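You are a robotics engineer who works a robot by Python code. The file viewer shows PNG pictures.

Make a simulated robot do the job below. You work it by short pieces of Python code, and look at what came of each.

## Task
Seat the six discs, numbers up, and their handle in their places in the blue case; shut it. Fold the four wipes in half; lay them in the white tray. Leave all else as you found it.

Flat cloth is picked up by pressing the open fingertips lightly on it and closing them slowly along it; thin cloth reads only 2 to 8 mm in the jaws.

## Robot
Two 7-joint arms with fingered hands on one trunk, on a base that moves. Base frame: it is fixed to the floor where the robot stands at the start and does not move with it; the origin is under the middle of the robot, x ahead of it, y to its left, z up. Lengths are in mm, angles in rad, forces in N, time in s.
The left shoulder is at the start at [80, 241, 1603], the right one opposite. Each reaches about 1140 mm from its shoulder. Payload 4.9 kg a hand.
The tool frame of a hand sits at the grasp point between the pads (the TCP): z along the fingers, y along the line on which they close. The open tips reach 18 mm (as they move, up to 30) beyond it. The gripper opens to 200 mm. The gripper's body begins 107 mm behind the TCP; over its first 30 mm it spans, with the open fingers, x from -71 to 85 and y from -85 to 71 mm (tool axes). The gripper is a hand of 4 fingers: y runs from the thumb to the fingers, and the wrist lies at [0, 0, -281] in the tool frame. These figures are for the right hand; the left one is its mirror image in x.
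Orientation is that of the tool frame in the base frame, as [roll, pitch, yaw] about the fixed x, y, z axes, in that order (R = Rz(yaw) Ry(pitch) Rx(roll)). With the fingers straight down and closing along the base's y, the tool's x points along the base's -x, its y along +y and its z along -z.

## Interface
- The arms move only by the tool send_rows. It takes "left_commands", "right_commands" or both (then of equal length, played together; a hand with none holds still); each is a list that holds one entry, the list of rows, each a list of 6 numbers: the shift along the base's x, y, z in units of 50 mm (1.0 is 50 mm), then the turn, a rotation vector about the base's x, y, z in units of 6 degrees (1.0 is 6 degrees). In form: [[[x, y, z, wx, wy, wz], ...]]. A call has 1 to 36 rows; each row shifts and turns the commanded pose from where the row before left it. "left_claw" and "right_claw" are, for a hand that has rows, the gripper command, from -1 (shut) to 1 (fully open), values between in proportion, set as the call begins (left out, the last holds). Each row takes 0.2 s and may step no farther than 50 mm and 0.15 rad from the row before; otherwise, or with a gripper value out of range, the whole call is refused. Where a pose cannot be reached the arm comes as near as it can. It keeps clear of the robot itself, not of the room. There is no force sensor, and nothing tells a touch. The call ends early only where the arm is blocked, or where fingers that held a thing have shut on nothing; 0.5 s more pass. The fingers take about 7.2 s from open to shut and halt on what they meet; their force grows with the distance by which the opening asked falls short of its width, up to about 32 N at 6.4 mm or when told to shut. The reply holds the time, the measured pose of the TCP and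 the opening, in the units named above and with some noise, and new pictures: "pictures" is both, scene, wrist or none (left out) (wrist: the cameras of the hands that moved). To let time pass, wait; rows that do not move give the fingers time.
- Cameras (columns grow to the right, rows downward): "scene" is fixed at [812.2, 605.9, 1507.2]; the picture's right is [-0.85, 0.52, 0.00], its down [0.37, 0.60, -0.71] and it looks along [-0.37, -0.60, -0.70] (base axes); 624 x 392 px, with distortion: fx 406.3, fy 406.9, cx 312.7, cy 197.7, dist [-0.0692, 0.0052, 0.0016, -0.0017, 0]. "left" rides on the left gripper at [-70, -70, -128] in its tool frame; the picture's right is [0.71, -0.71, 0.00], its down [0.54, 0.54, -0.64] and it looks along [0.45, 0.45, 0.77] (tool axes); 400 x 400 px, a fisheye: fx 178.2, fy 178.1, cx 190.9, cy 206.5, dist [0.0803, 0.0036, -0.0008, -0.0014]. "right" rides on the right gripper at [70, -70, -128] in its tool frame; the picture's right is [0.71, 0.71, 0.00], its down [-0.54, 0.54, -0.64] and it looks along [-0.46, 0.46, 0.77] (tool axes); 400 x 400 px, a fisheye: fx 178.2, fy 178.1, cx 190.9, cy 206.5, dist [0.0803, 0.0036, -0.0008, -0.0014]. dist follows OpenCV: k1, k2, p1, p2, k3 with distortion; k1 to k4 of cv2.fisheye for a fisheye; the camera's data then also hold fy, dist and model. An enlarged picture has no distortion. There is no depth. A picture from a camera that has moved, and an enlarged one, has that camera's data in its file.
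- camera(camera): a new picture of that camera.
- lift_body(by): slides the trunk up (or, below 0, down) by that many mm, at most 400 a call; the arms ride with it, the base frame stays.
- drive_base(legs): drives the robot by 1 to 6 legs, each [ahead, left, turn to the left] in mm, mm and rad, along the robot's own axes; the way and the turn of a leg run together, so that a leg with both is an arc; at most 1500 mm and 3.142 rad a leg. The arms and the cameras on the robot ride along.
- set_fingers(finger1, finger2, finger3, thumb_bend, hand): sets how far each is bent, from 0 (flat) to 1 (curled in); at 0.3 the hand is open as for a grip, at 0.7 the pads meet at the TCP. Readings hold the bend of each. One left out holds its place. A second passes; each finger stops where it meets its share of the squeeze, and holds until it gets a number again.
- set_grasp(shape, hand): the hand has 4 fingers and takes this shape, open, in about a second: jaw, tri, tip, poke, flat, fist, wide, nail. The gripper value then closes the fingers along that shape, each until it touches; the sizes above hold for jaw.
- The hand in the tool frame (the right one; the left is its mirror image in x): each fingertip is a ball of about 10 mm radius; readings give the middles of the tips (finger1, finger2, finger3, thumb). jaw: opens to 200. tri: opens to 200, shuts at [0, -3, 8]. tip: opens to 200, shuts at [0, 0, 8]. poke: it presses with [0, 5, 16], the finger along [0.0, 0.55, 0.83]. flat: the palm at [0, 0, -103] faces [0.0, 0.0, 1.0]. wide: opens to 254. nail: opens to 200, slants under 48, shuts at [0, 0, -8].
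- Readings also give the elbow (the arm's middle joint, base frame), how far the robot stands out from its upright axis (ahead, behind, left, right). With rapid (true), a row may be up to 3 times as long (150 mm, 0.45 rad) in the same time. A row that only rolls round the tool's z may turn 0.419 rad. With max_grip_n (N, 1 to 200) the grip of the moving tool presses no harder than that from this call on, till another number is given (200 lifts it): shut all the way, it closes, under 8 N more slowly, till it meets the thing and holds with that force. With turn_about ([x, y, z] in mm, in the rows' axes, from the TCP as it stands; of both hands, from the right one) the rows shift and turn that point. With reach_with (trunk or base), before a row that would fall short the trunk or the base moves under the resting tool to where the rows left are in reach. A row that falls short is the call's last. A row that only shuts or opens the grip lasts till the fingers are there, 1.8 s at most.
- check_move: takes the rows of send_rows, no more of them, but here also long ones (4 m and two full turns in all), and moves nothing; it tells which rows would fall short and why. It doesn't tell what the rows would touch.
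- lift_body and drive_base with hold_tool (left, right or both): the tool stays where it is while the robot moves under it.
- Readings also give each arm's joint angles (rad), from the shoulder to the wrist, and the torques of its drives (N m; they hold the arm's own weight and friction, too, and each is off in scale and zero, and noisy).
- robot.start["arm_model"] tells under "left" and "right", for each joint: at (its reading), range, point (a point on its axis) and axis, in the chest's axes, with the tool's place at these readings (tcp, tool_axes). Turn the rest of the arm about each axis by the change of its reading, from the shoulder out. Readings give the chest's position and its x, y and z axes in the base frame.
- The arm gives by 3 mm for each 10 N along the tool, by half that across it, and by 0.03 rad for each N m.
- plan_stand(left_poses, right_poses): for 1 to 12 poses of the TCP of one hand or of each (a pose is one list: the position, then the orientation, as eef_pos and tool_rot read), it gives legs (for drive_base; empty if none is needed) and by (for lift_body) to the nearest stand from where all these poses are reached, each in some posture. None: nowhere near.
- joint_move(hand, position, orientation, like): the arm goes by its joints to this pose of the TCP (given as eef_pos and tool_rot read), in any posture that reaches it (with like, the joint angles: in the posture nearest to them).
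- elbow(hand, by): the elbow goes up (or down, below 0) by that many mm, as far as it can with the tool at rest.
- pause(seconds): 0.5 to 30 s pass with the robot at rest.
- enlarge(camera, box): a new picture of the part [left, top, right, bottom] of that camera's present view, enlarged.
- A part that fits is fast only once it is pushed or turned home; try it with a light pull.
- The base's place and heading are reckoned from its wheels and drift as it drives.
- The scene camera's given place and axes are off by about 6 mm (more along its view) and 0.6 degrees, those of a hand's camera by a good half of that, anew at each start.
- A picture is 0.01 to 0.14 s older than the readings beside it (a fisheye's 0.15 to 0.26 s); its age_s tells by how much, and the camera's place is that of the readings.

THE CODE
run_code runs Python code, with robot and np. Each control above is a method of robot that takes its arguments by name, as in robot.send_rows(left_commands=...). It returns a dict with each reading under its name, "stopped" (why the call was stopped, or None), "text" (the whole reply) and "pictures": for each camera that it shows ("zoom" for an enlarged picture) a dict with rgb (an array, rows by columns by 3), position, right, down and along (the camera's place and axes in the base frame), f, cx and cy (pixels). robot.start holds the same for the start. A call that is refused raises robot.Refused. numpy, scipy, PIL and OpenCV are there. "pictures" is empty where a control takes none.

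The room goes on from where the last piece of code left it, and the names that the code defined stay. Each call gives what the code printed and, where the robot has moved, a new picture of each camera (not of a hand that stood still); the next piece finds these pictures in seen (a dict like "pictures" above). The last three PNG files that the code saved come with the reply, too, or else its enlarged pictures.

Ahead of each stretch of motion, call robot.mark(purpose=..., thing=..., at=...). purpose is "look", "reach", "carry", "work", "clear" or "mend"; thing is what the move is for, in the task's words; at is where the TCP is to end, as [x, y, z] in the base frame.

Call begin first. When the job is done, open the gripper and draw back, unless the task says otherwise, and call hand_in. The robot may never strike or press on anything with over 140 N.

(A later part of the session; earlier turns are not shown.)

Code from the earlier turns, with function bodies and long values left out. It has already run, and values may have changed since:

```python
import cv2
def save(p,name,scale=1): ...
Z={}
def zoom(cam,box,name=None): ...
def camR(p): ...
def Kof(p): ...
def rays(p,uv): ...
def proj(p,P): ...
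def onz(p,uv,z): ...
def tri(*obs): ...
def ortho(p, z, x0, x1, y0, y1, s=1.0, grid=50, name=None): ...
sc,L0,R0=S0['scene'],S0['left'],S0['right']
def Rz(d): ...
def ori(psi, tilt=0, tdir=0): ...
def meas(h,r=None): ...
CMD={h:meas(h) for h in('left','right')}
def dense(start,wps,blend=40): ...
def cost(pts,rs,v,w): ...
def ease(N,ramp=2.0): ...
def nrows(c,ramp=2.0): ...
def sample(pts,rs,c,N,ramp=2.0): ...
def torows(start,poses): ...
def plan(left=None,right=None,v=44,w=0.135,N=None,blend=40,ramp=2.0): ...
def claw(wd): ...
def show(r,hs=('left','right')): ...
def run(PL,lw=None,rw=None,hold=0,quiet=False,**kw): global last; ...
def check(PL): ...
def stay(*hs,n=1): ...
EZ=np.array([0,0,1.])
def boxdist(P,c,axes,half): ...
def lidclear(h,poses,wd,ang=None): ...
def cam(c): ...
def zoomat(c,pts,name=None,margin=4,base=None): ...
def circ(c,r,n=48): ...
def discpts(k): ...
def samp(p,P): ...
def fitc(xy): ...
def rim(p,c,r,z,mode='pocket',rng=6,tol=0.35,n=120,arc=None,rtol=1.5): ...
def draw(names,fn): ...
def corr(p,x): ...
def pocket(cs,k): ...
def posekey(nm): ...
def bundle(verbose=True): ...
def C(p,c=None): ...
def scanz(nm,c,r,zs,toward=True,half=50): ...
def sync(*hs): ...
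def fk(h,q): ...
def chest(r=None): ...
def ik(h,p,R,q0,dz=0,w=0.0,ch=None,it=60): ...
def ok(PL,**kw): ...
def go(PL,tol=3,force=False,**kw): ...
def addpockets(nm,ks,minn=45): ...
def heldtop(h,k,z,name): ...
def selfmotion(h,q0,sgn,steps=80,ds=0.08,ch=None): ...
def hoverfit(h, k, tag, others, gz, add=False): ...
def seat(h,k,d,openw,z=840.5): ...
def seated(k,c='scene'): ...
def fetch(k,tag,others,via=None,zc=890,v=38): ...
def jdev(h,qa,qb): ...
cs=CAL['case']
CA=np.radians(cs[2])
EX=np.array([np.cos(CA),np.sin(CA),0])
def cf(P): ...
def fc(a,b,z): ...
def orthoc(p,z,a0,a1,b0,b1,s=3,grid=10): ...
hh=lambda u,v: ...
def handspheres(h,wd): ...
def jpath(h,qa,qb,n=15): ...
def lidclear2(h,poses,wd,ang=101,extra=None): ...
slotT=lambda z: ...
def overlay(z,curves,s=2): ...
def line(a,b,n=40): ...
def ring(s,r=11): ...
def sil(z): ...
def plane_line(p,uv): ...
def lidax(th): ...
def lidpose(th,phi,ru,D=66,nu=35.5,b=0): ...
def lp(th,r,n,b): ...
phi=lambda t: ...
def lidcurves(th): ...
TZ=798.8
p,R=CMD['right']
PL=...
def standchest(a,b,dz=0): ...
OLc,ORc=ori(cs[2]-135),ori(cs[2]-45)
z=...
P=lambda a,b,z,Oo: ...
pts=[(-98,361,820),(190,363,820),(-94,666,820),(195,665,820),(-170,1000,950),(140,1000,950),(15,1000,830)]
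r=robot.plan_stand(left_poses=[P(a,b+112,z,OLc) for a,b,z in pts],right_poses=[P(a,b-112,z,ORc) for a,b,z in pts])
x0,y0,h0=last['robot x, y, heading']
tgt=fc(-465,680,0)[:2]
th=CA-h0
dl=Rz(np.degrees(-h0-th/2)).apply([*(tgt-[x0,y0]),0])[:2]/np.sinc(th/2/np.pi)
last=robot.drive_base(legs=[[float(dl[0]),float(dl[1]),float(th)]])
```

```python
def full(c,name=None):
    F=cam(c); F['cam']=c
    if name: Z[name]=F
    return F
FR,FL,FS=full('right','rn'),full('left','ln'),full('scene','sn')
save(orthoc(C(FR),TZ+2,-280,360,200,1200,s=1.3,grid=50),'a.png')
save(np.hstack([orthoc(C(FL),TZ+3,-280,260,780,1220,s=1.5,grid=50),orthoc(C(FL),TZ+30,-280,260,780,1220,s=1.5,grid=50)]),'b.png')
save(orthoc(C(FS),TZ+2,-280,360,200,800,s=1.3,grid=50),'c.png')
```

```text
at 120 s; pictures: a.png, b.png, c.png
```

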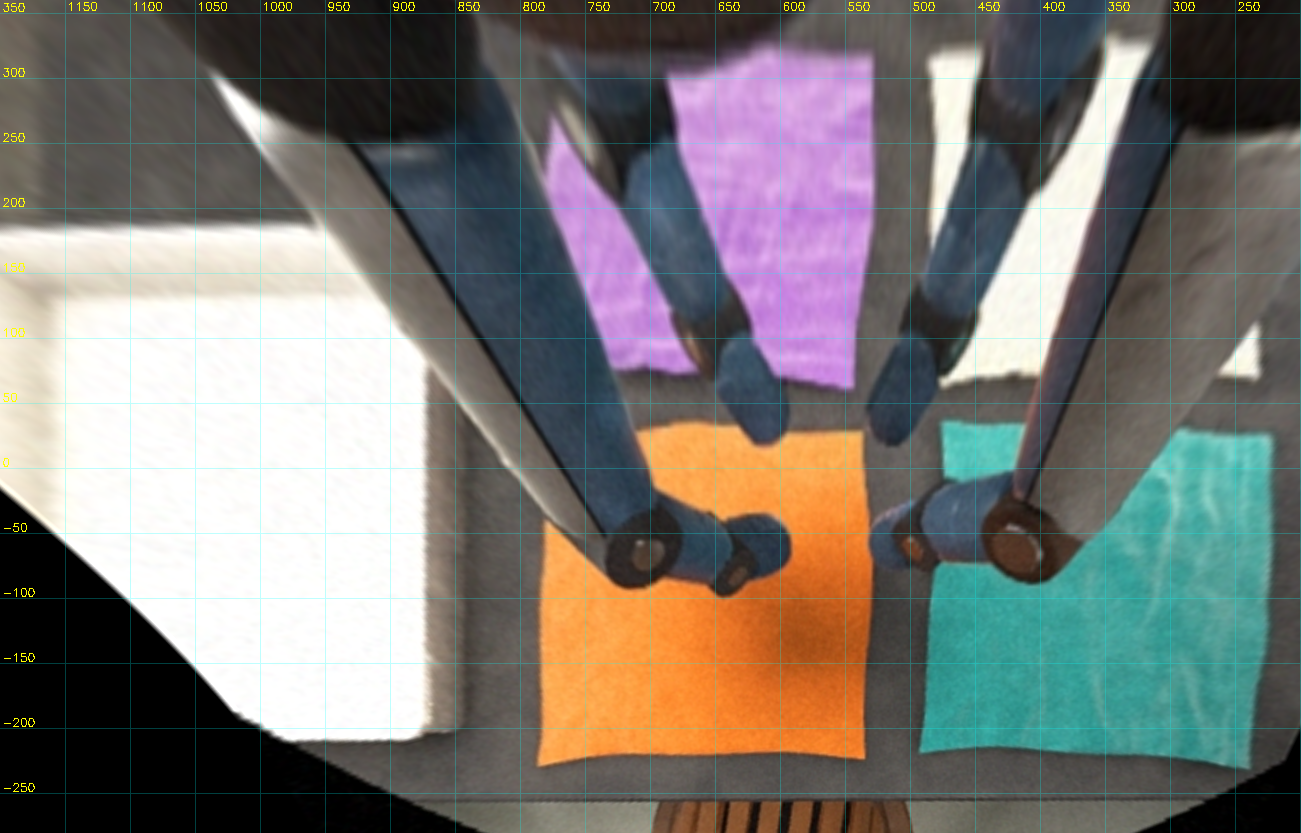

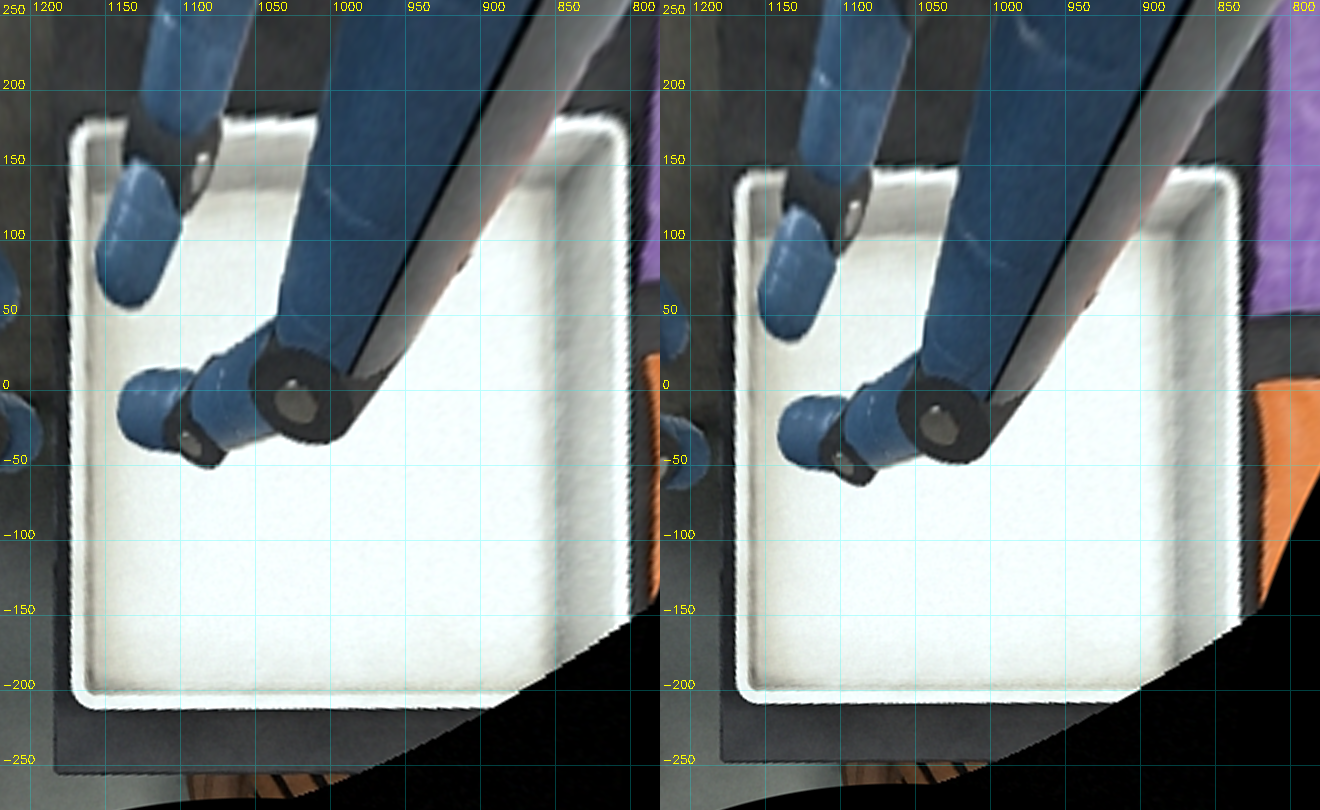

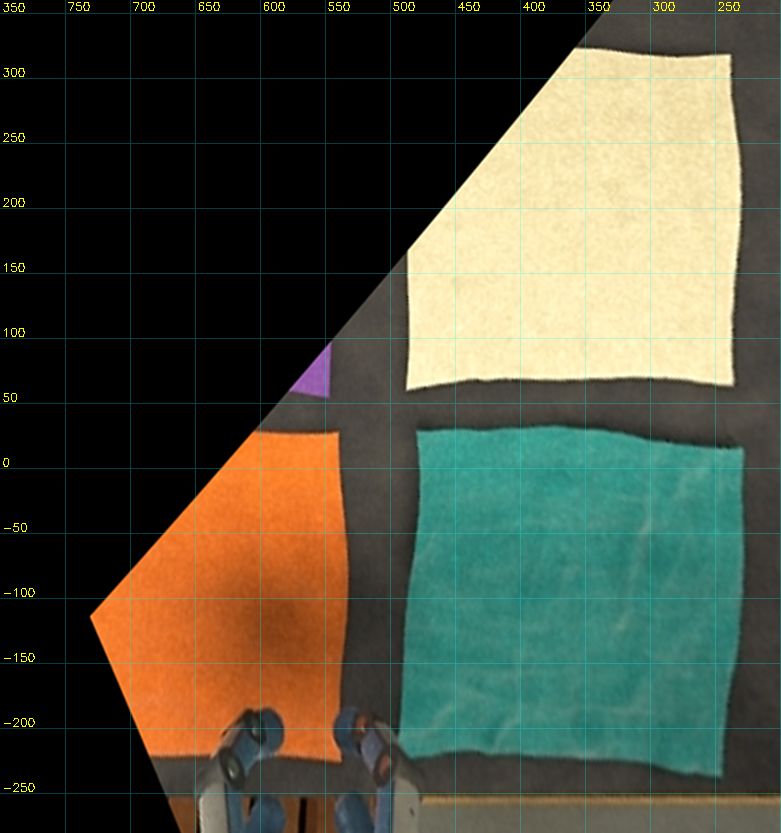

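```python
def pinchpose(h,ER,EL,r,inset,zc,tilt=3):
    A,B=fc(*ER,zc),fc(*EL,zc); e=(B-A)/np.linalg.norm(B-A); yaw=np.degrees(np.arctan2(e[1],e[0]))-90
    if h=='right': inw=e; M=A+e*inset; R=ori(yaw-45,tilt,yaw-90); R0_=ori(yaw-45)
    else: inw=-e; M=B-e*inset; R=ori(yaw-135,tilt,yaw+90); R0_=ori(yaw-135)
    off=R0_.inv().apply(inw)*0.7071*r+[0,0,8]
    return M-R.apply(off),R
ER,EL=(-97.5,530),(-103,785)
sync()
PL=plan(left=[pinchpose('left',ER,EL,42,41,870)],right=[pinchpose('right',ER,EL,42,41,870)],v=46)
robot.mark(purpose='reach',thing='the orange wipe',at=[*map(float,pinchpose('left',ER,EL,42,41,812)[0])])
r=go(PL,lw=64,rw=64); print(r['left_joint angles'],r['left_elbow'],r['right_joint angles'],r['right_elbow'])
FR,FL=full('right','ro'),full('left','lo')
save(np.hstack([orthoc(C(FL),TZ+2,-260,80,480,880,s=2,grid=20),orthoc(C(FR),TZ+2,-260,80,440,840,s=2,grid=20)]),'a.png')
```

```text
t 122.8 stopped None
  left [226.  731.5 880.4] err [ 0.74 -1.56  0.86] rot err [-0.11  0.05  0.1 ] w 65.0
  right [260.7 503.7 879.9] err [-0.19 -0.58  0.36] rot err [ 0.18  0.01 -0.19] w 63.5
[0.911, 0.892, -2.168, 2.21, 0.695, -1.644, 0.723] [109.0, 1115.0, 1184.0] [0.951, 1.08, -2.267, 2.257, 0.749, -1.482, 0.763] [279.0, 112.0, 1249.0]
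at 123 s; pictures: scene, right, left, a.png
```

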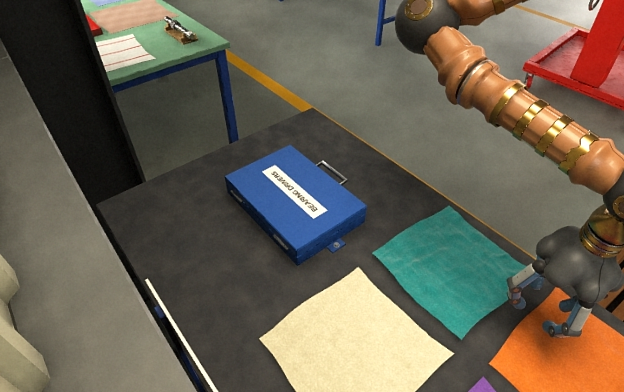

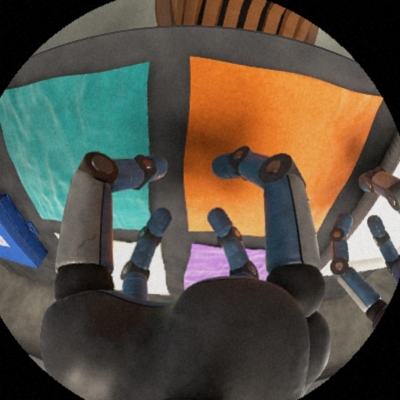

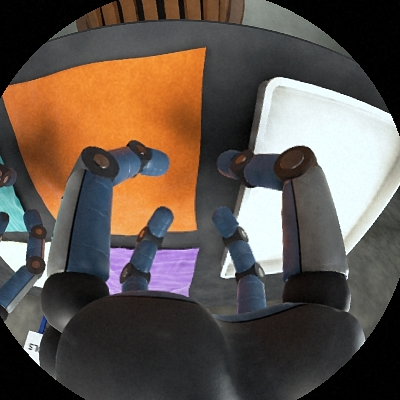

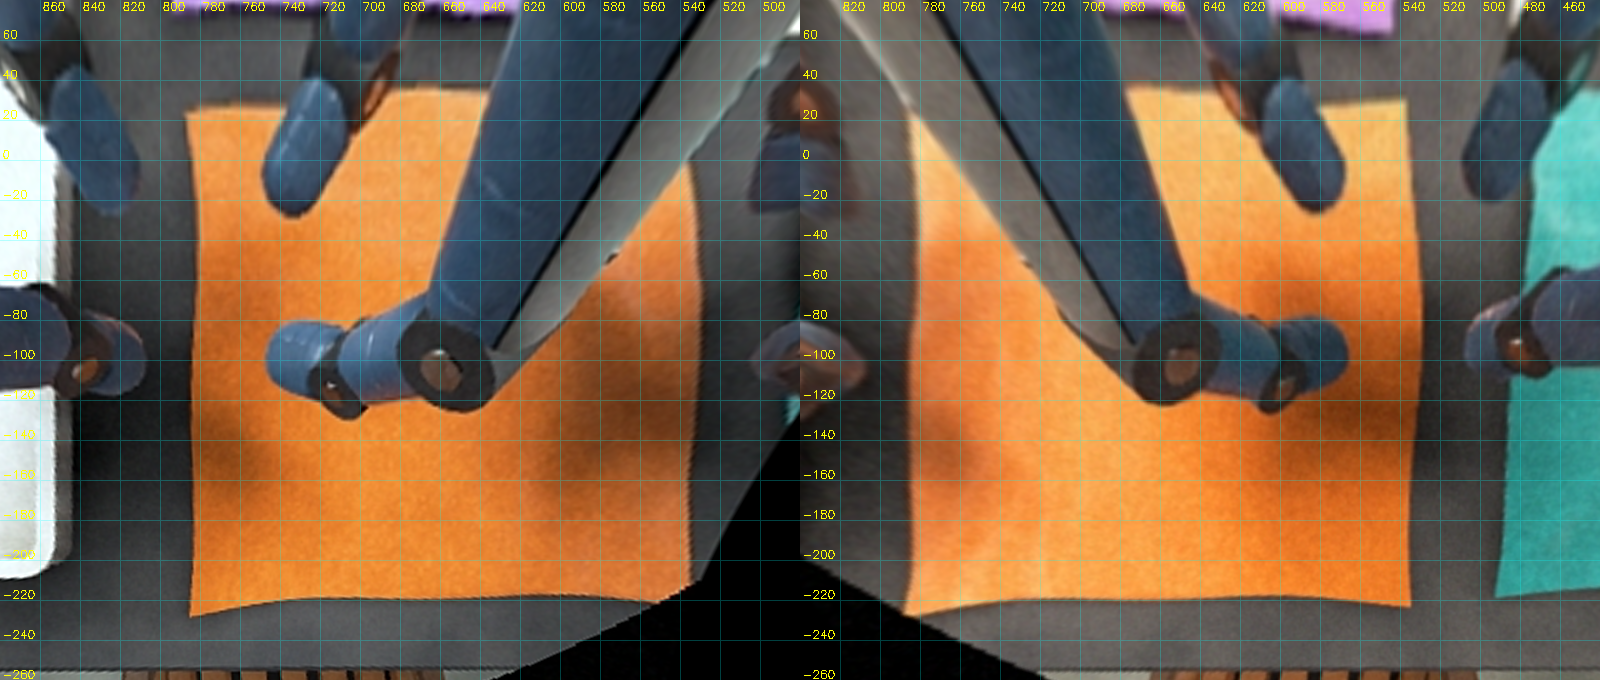

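```python
ER,EL=(-96.3,529.5),(-98.5,784.5)
sync()
PL=plan(left=[pinchpose('left',ER,EL,42,41,812)],right=[pinchpose('right',ER,EL,42,41,812)],v=20,ramp=3)
r=go(PL,tol=6)
def tipsw(h,r=None):
    r=r or last; p,R=meas(h,r); return cf(R.apply(np.array(r[h+'_fingertips']))+p)
for h in('left','right'): print(h,r[h+'_fingertips'],tipsw(h).round(1).tolist(),r[h+'_joint torques'])
def tipzoom(h,rad=55,name=None):
    p,R=meas(h); c=p+R.apply([0,0,12]); return zoomat(h,np.vstack([circ(c,rad),circ(c+[0,0,-15],rad)]),name)
save(np.hstack([cv2.resize(tipzoom(h)['rgb'],None,fx=1.8,fy=1.8,interpolation=cv2.INTER_CUBIC) for h in('right','left')]),'a.png')
```

```text
t 124.4 stopped None
  left [229.4 733.3 821.6] err [-0.24  0.17  0.06] rot err [ 0.44 -0.08  0.22] w 65.0
  right [261.3 504.7 821.8] err [-0.99  0.74  0.26] rot err [0.07 0.24 0.15] w 63.5
left [[-41.8, 0.6, 8.0], [0.6, 41.8, 8.4], [42.2, 0.6, 8.9], [-0.2, -41.6, 6.8]] [[-127.4, 743.1, 811.8], [-68.3, 744.7, 811.5], [-68.7, 803.2, 814.5], [-128.5, 802.2, 816.5]] [0.13, 20.06, 6.97, 11.39, 0.01, -0.03, 0.12]
right [[41.9, 0.1, 8.1], [-0.5, 41.0, 8.8], [-42.1, -0.1, 8.2], [0.5, -42.4, 7.1]] [[-127.2, 571.0, 812.3], [-68.3, 570.6, 811.4], [-67.3, 512.2, 815.0], [-127.3, 511.8, 816.3]] [0.56, 21.19, 6.39, 7.41, 0.17, -0.18, 0.45]
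at 124 s; pictures: scene, right, left, a.png
```

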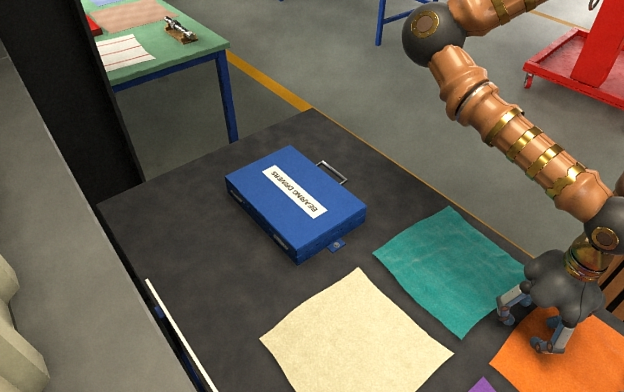

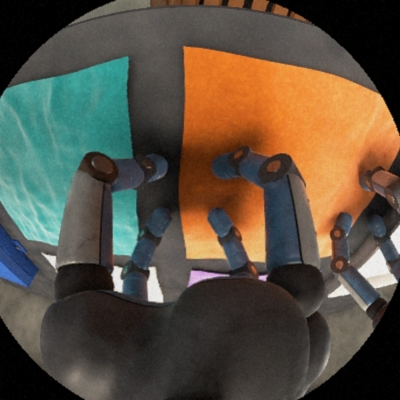

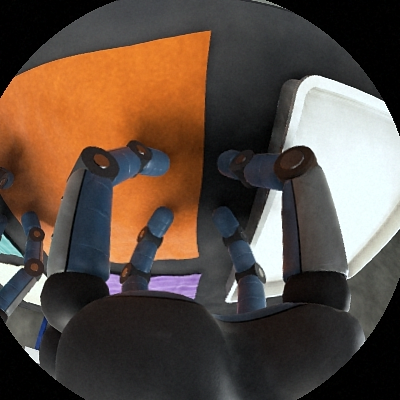

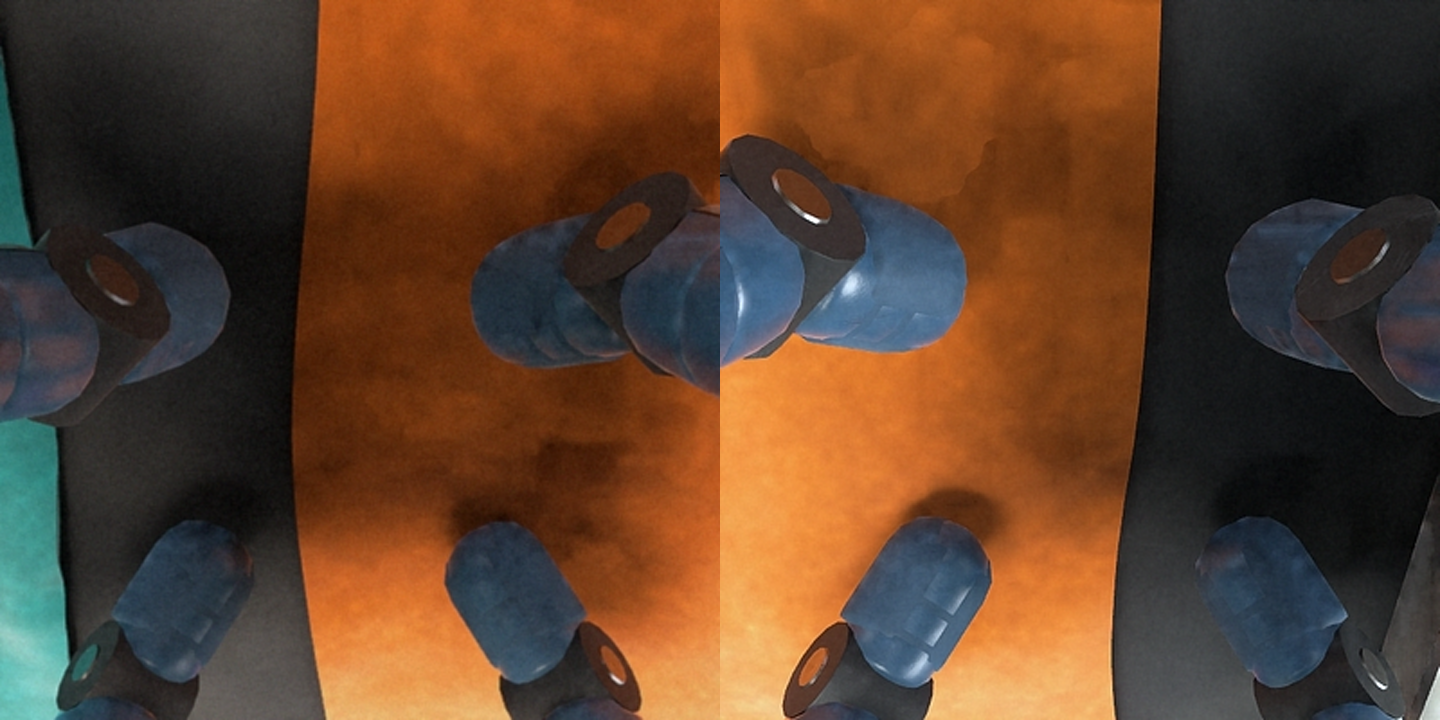

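```python
PL={h:[pinchpose(h,ER,EL,42,41,808.5)] for h in('left','right')}
r=go(PL,tol=6,hold=1)
for h in('left','right'): print(h,r[h+'_fingertips'],tipsw(h).round(1).tolist(),r[h+'_joint torques'])
save(np.hstack([cv2.resize(tipzoom(h)['rgb'],None,fx=1.8,fy=1.8,interpolation=cv2.INTER_CUBIC) for h in('right','left')]),'a.png')
```

```text
t 125.2 stopped None
  left [229.6 732.9 820.5] err [-0.04 -0.23  2.46] rot err [-0.04 -0.15 -0.19] w 65.0
  right [261.2 504.9 820.9] err [-1.09  0.94  2.86] rot err [0.36 0.16 0.04] w 63.5
left [[-41.3, 0.6, 7.1], [2.3, 40.9, 6.9], [42.2, 0.6, 8.9], [-0.2, -41.6, 6.8]] [[-127.1, 743.1, 811.8], [-67.8, 745.8, 812.3], [-68.3, 802.5, 813.2], [-128.2, 801.9, 815.1]] [0.11, 19.65, 5.14, 8.85, 0.12, -0.12, 0.04]
right [[42.1, -0.2, 8.6], [-1.3, 40.9, 7.6], [-42.1, -0.1, 8.2], [0.5, -42.4, 7.1]] [[-127.6, 571.3, 811.0], [-67.8, 570.2, 812.0], [-67.4, 512.4, 814.0], [-127.4, 512.1, 815.2]] [0.74, 20.95, 5.45, 5.0, 0.34, -0.18, 0.28]
at 125 s; pictures: scene, a.png
```

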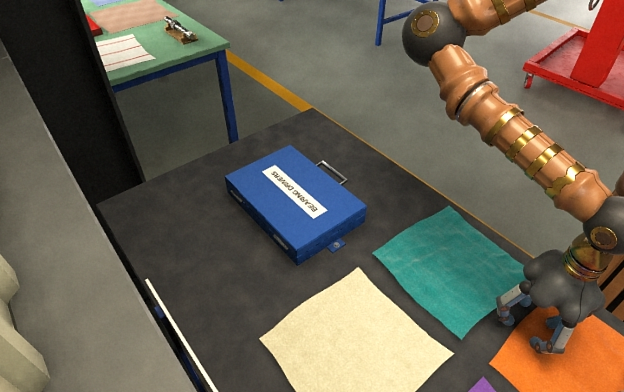

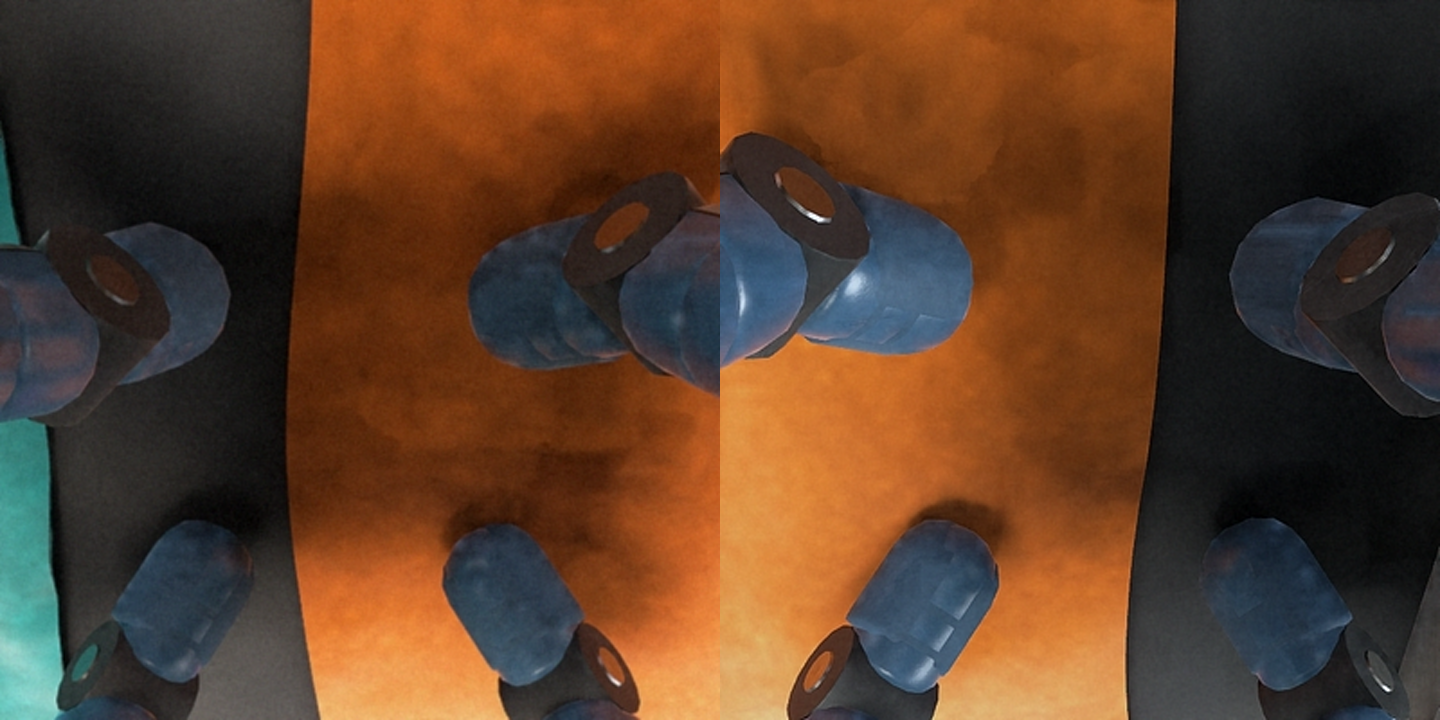

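```python
def closeplan(ER,EL,r0,inset,z0=809.3,z1=810):
    n=int(round((r0-11.7)/2.78))
    return {h:[pinchpose(h,ER,EL,r0+(11.7-r0)*(i+1)/n,inset,z0+(z1-z0)*(i+1)/n) for i in range(n)] for h in('left','right')}
robot.mark(purpose='work',thing='the orange wipe: pinch its middle line and lift it folded',at=[*map(float,pinchpose('left',ER,EL,11.7,41,960)[0])])
r=go(closeplan(ER,EL,42,41),tol=8,lw=0,rw=0,hold=3,max_grip_n=20)
for h in('left','right'): print(h,r[h+'_fingertips'],tipsw(h).round(1).tolist())
save(np.hstack([cv2.resize(tipzoom(h)['rgb'],None,fx=1.8,fy=1.8,interpolation=cv2.INTER_CUBIC) for h in('right','left')]),'a.png')
z=zoom('scene',[480,260,624,392])
save(z,'b.png',1.5)
```

```text
t 128.5 stopped None
  left [232.3 713.1 819.2] err [-0.36  1.15  0.78] rot err [ 0.44 -0.08 -0.18] w 10.3
  right [257.6 525.3 820.7] err [-1.68  0.16  2.28] rot err [-0.    0.15  0.03] w 6.5
left [[-12.0, 0.4, 1.7], [-1.2, 21.1, 1.5], [4.3, 7.8, 7.5], [0.6, -3.9, 6.9]] [[-106.6, 743.8, 817.0], [-84.3, 737.0, 816.8], [-89.8, 750.6, 811.6], [-100.8, 756.1, 812.5]]
right [[16.1, 0.3, -0.9], [0.8, 14.9, 2.2], [-12.1, 6.3, 9.2], [0.4, 1.6, 7.3]] [[-109.5, 574.6, 821.0], [-88.4, 574.1, 817.9], [-85.2, 558.6, 811.7], [-97.4, 564.1, 813.3]]
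at 128 s; pictures: scene, right, left, a.png, b.png
```

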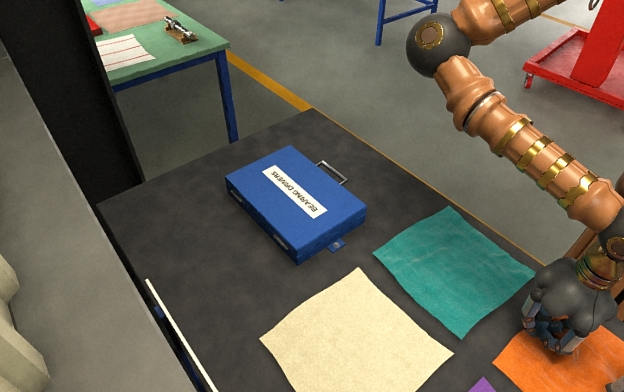

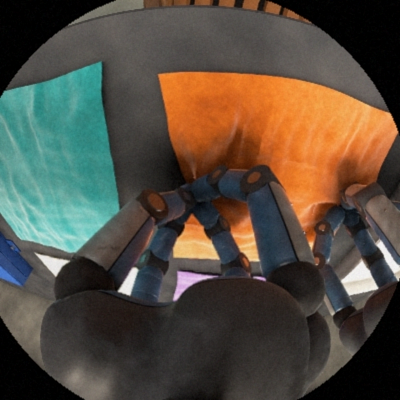

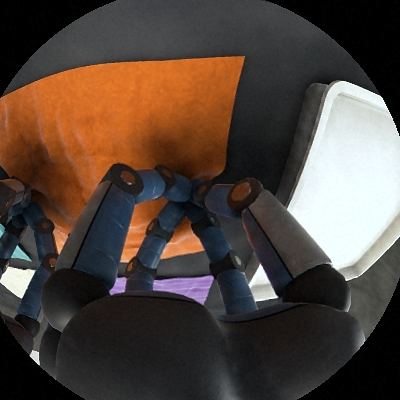

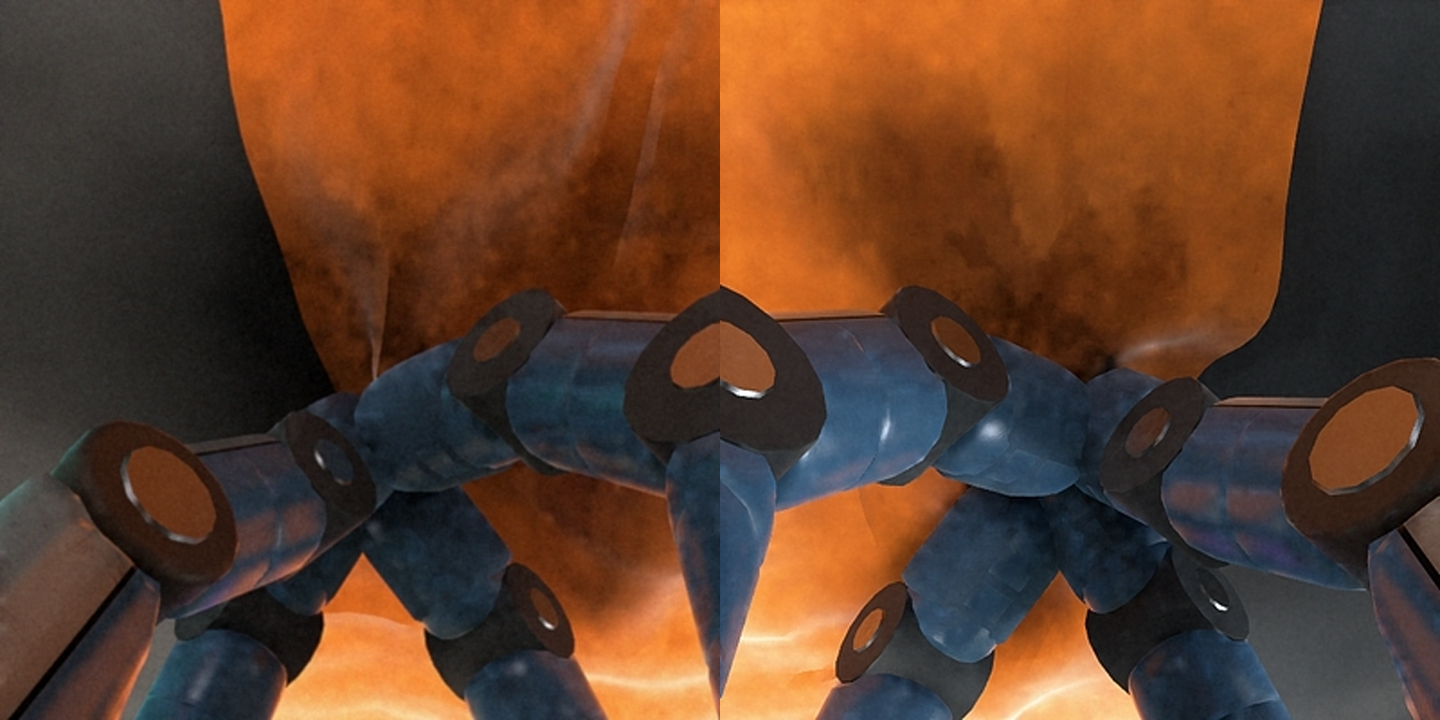

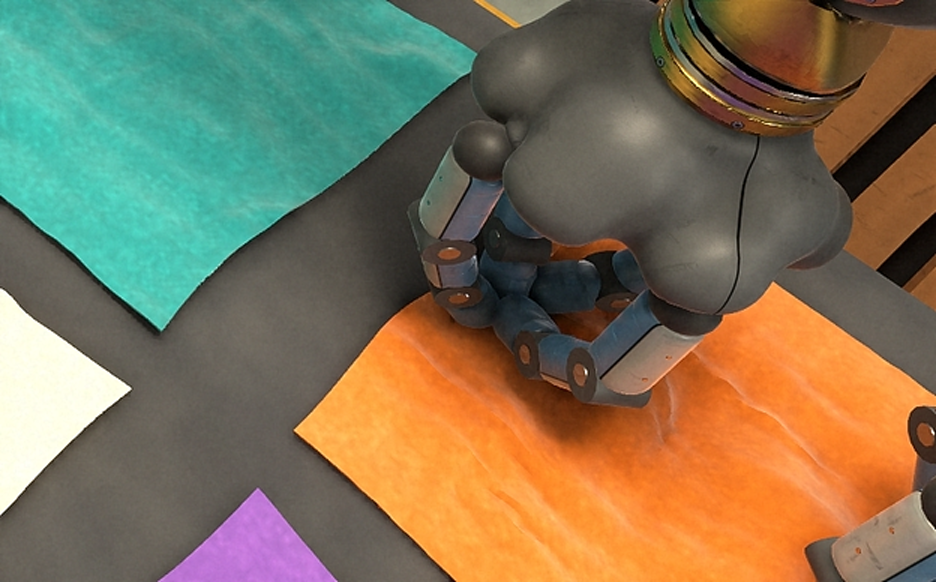

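```python
FR,FL=full('right'),full('left')
save(np.hstack([orthoc(C(FL),TZ+2,-260,80,480,880,s=2,grid=20),orthoc(C(FR),TZ+2,-260,80,440,840,s=2,grid=20)]),'b.png')
PL=plan(left=[pinchpose('left',ER,EL,11.7,41,848)],right=[pinchpose('right',ER,EL,11.7,41,848)],v=12)
r=go(PL,tol=8)
for h in('left','right'): print(h,r[h+'_fingertips'],tipsw(h).round(1).tolist())
save(np.hstack([cv2.resize(tipzoom(h,70)['rgb'],None,fx=1.8,fy=1.8,interpolation=cv2.INTER_CUBIC) for h in('right','left')]),'a.png')
z=zoom('scene',[480,260,624,392]); save(z,'c.png',1.5)
```

```text
STOPPED time_s: 129.8
left_eef_pos: [232.6, 712.8, 856.7]
left_tool_rot: [-3.101, -0.042, 0.922]
left_grip_width: 10.3
left_shape: jaw
left_bend: [0.71, 0.68, 0.71, 0.7]
left_fingertips: [[-12.0, 0.4, 1.7], [-1.2, 21.1, 1.5], [4.3, 7.8, 7.5], [0.6, -3.9, 6.9]]
left_joint angles: [0.859, 0.85, -2.161, 2.136, 0.665, -1.628, 0.707]
left_joint torques: [-0.61, 18.66, 7.68, 11.35, 0.13, -0.15, 0.05]
left_elbow: [117.0, 1094.0, 1171.0]
right_eef_pos: [259.0, 524.6, 857.7]
right_tool_rot: [-3.103, 0.035, 2.501]
right_grip_width: 0.0
right_shape: jaw
right_bend: [0.66, 0.67, 0.67, 0.7]
right_fingertips: [[19.9, -0.4, 8.8], [-0.4, 17.2, 7.8], [-12.4, 0.7, 11.8], [-0.5, -7.1, 8.9]]
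right_joint angles: [0.906, 1.028, -2.265, 2.194, 0.726, -1.478, 0.777]
right_joint torques: [0.41, 21.13, 7.42, 7.36, 0.3, -0.15, 0.42]
right_elbow: [281.0, 134.0, 1229.0]
left joints allow a turn about the tool's z of: [4.363, -2.967]
right joints allow a turn about the tool's z of: [2.967, -4.363]
trunk travel left (down, up): [-501.0, 339.0]
robot x, y, heading: [-123.1, 589.3, 0.151]
stands out: [440.0, 300.0, 530.0, 590.0]
chest position: [-120.9, 590.3, 1482.9]
chest axes: [[0.9885, 0.1509, -0.0033], [-0.1509, 0.9885, 0.0003], [0.0033, 0.0002, 1.0]]
stopped in row 5 (right hand): the held thing left the tool; the commanded pose is now the measured one
t 129.8 stopped stopped in row 5 (right hand): the held thing left the tool; the commanded pose is now the measured one
  left [232.6 712.8 856.7] err [0. 0. 0.] rot err [0. 0. 0.] w 10.3
  right [259.  524.6 857.7] err [0. 0. 0.] rot err [0. 0. 0.] w 0.0
time_s: 129.8
left_eef_pos: [232.6, 712.8, 856.7]
left_tool_rot: [-3.101, -0.042, 0.922]
left_grip_width: 10.3
left_shape: jaw
left_bend: [0.71, 0.68, 0.71, 0.7]
left_fingertips: [[-12.0, 0.4, 1.7], [-1.2, 21.1, 1.5], [4.3, 7.8, 7.5], [0.6, -3.9, 6.9]]
left_joint angles: [0.859, 0.85, -2.161, 2.136, 0.665, -1.628, 0.707]
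left_joint torques: [-0.61, 18.66, 7.68, 11.35, 0.13, -0.15, 0.05]
left_elbow: [117.0, 1094.0, 1171.0]
right_eef_pos: [259.0, 524.6, 857.7]
right_tool_rot: [-3.103, 0.035, 2.501]
right_grip_width: 0.0
right_shape: jaw
right_bend: [0.66, 0.67, 0.67, 0.7]
right_fingertips: [[19.9, -0.4, 8.8], [-0.4, 17.2, 7.8], [-12.4, 0.7, 11.8], [-0.5, -7.1, 8.9]]
right_joint angles: [0.906, 1.028, -2.265, 2.194, 0.726, -1.478, 0.777]
right_joint torques: [0.41, 21.13, 7.42, 7.36, 0.3, -0.15, 0.42]
right_elbow: [281.0, 134.0, 1229.0]
left joints allow a turn about the tool's z of: [4.363, -2.967]
right joints allow a turn about the tool's z of: [2.967, -4.363]
trunk travel left (down, up): [-501.0, 339.0]
robot x, y, heading: [-123.1, 589.3, 0.151]
stands out: [440.0, 300.0, 530.0, 590.0]
chest position: [-120.9, 590.3, 1482.9]
chest axes: [[0.9885, 0.1509, -0.0033], [-0.1509, 0.9885, 0.0003], [0.0033, 0.0002, 1.0]]
stopped in row 5 (right hand): the held thing left the tool; the commanded pose is now the measured one
Traceback (most recent call last):
  File "code67", line 5, in <module>
    r=go(PL,tol=8)
  File "code19", line 15, in go
    print(r['text']); sync(*PL.keys()); raise RuntimeError('ended short: '+h)
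                                        ^^^^^^^^^^^^^^^^^^^^^^^^^^^^^^^^^^^^^
RuntimeError: ended short: left
at 130 s; pictures: scene, right, left, b.png
```

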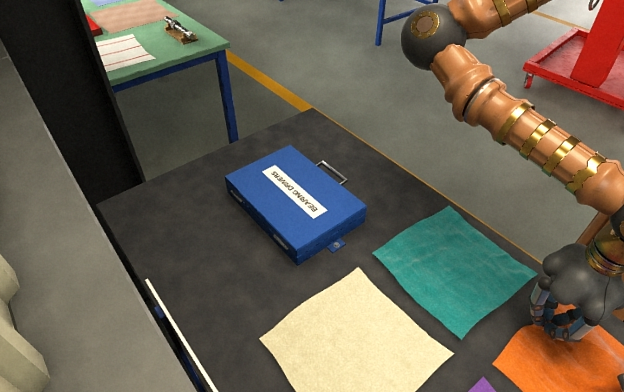

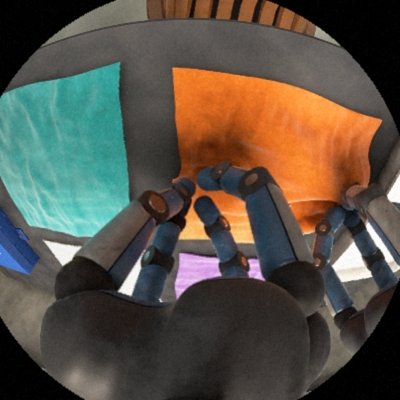

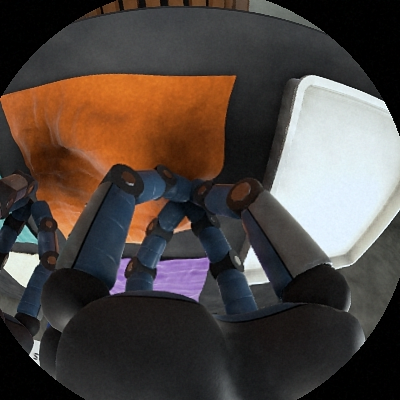

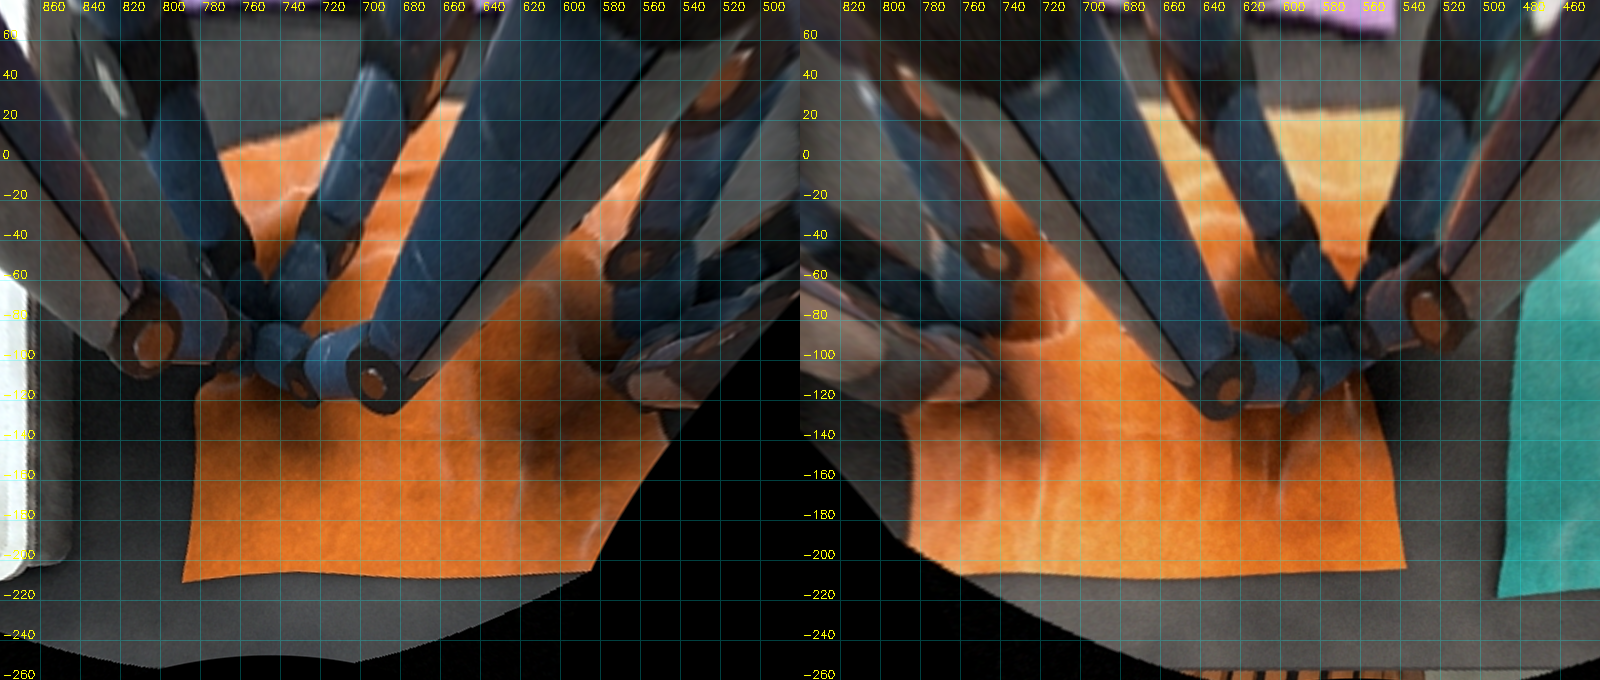

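```python
save(np.hstack([cv2.resize(tipzoom(h,70)['rgb'],None,fx=1.9,fy=1.9,interpolation=cv2.INTER_CUBIC) for h in('right','left')]),'a.png')
z=zoom('scene',[480,260,624,392]); save(z,'c.png',1.8)
FR,FL=full('right'),full('left')
save(np.hstack([cv2.resize(F['rgb'],None,fx=2,fy=2,interpolation=cv2.INTER_CUBIC) for F in(FR,FL)]),'b.png')
```

```text
at 130 s; pictures: a.png, c.png, b.png
```

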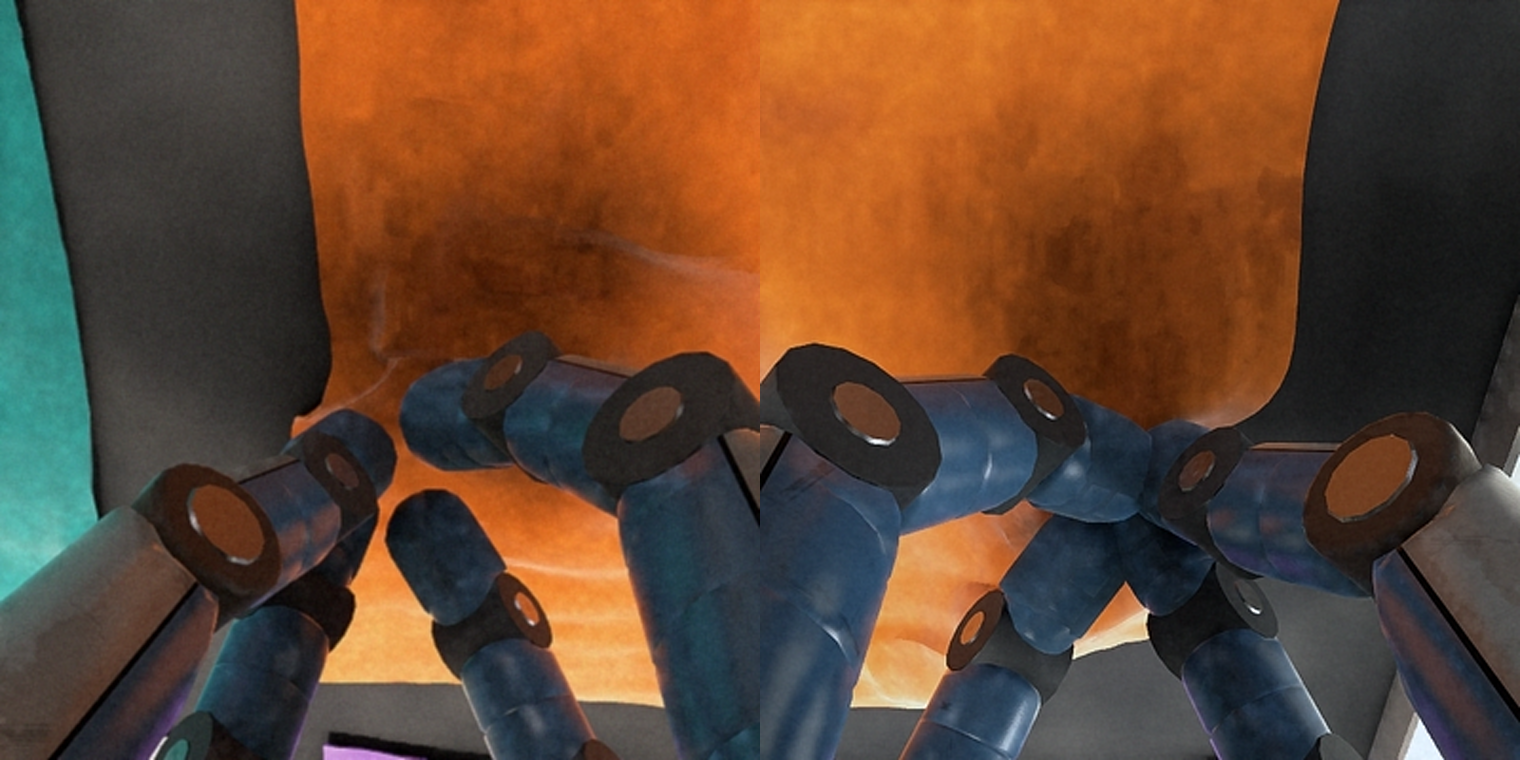

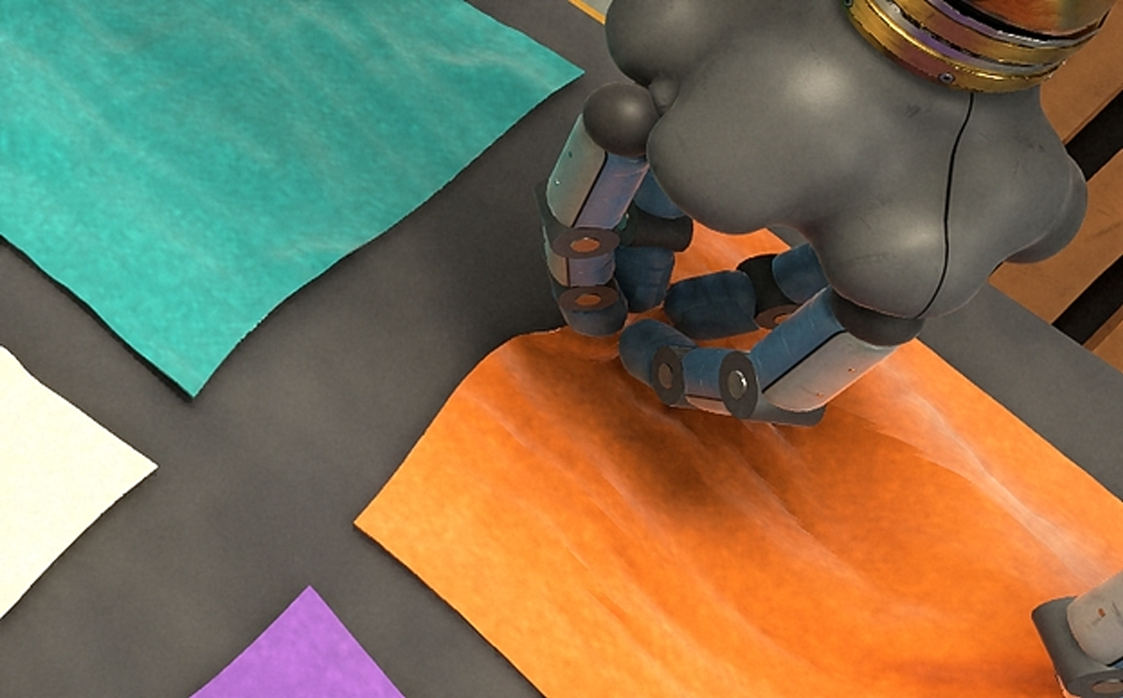

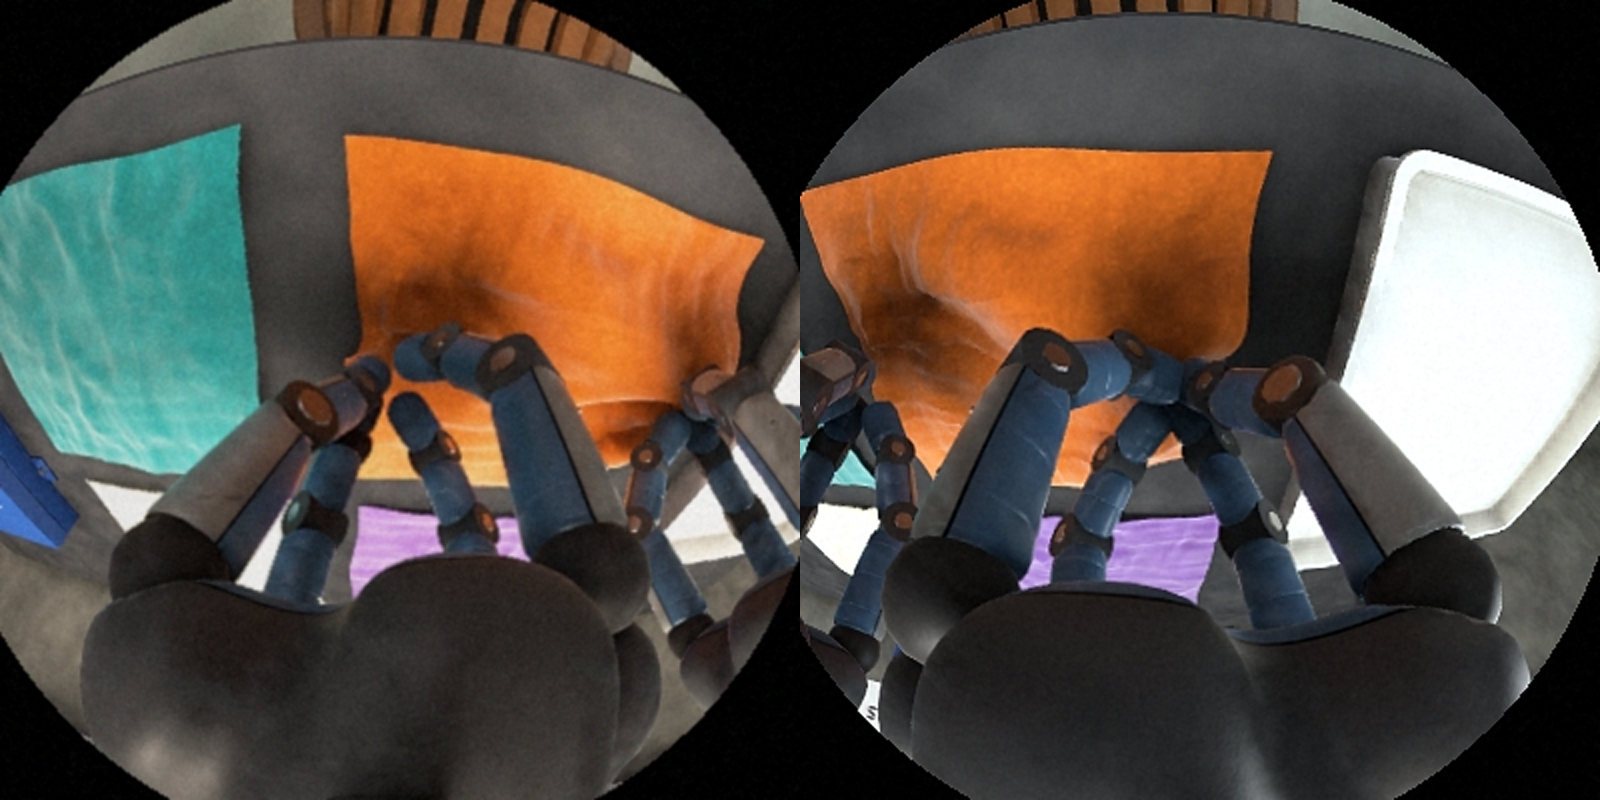

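```python
FS=full('scene')
zs_=zoom('scene',[480,260,624,392]); zs_['cam']='scene'
save(np.hstack([orthoc(C(FR),TZ+2,-260,80,480,840,s=1.6,grid=20),orthoc(C(FL),TZ+2,-260,80,480,840,s=1.6,grid=20),orthoc(C(zs_),TZ+2,-260,80,480,740,s=1.6,grid=20)]),'a.png')
z=zoomat('left',np.array([fc(-200,520,800),fc(20,520,800),fc(-100,560,870),fc(-100,620,800)])); save(z,'b.png',2)
z=zoomat('right',np.array([fc(-200,790,800),fc(20,790,800),fc(-100,760,870),fc(-100,680,800)])); save(z,'c.png',2)
```

```text
at 130 s; pictures: a.png, b.png, c.png
```

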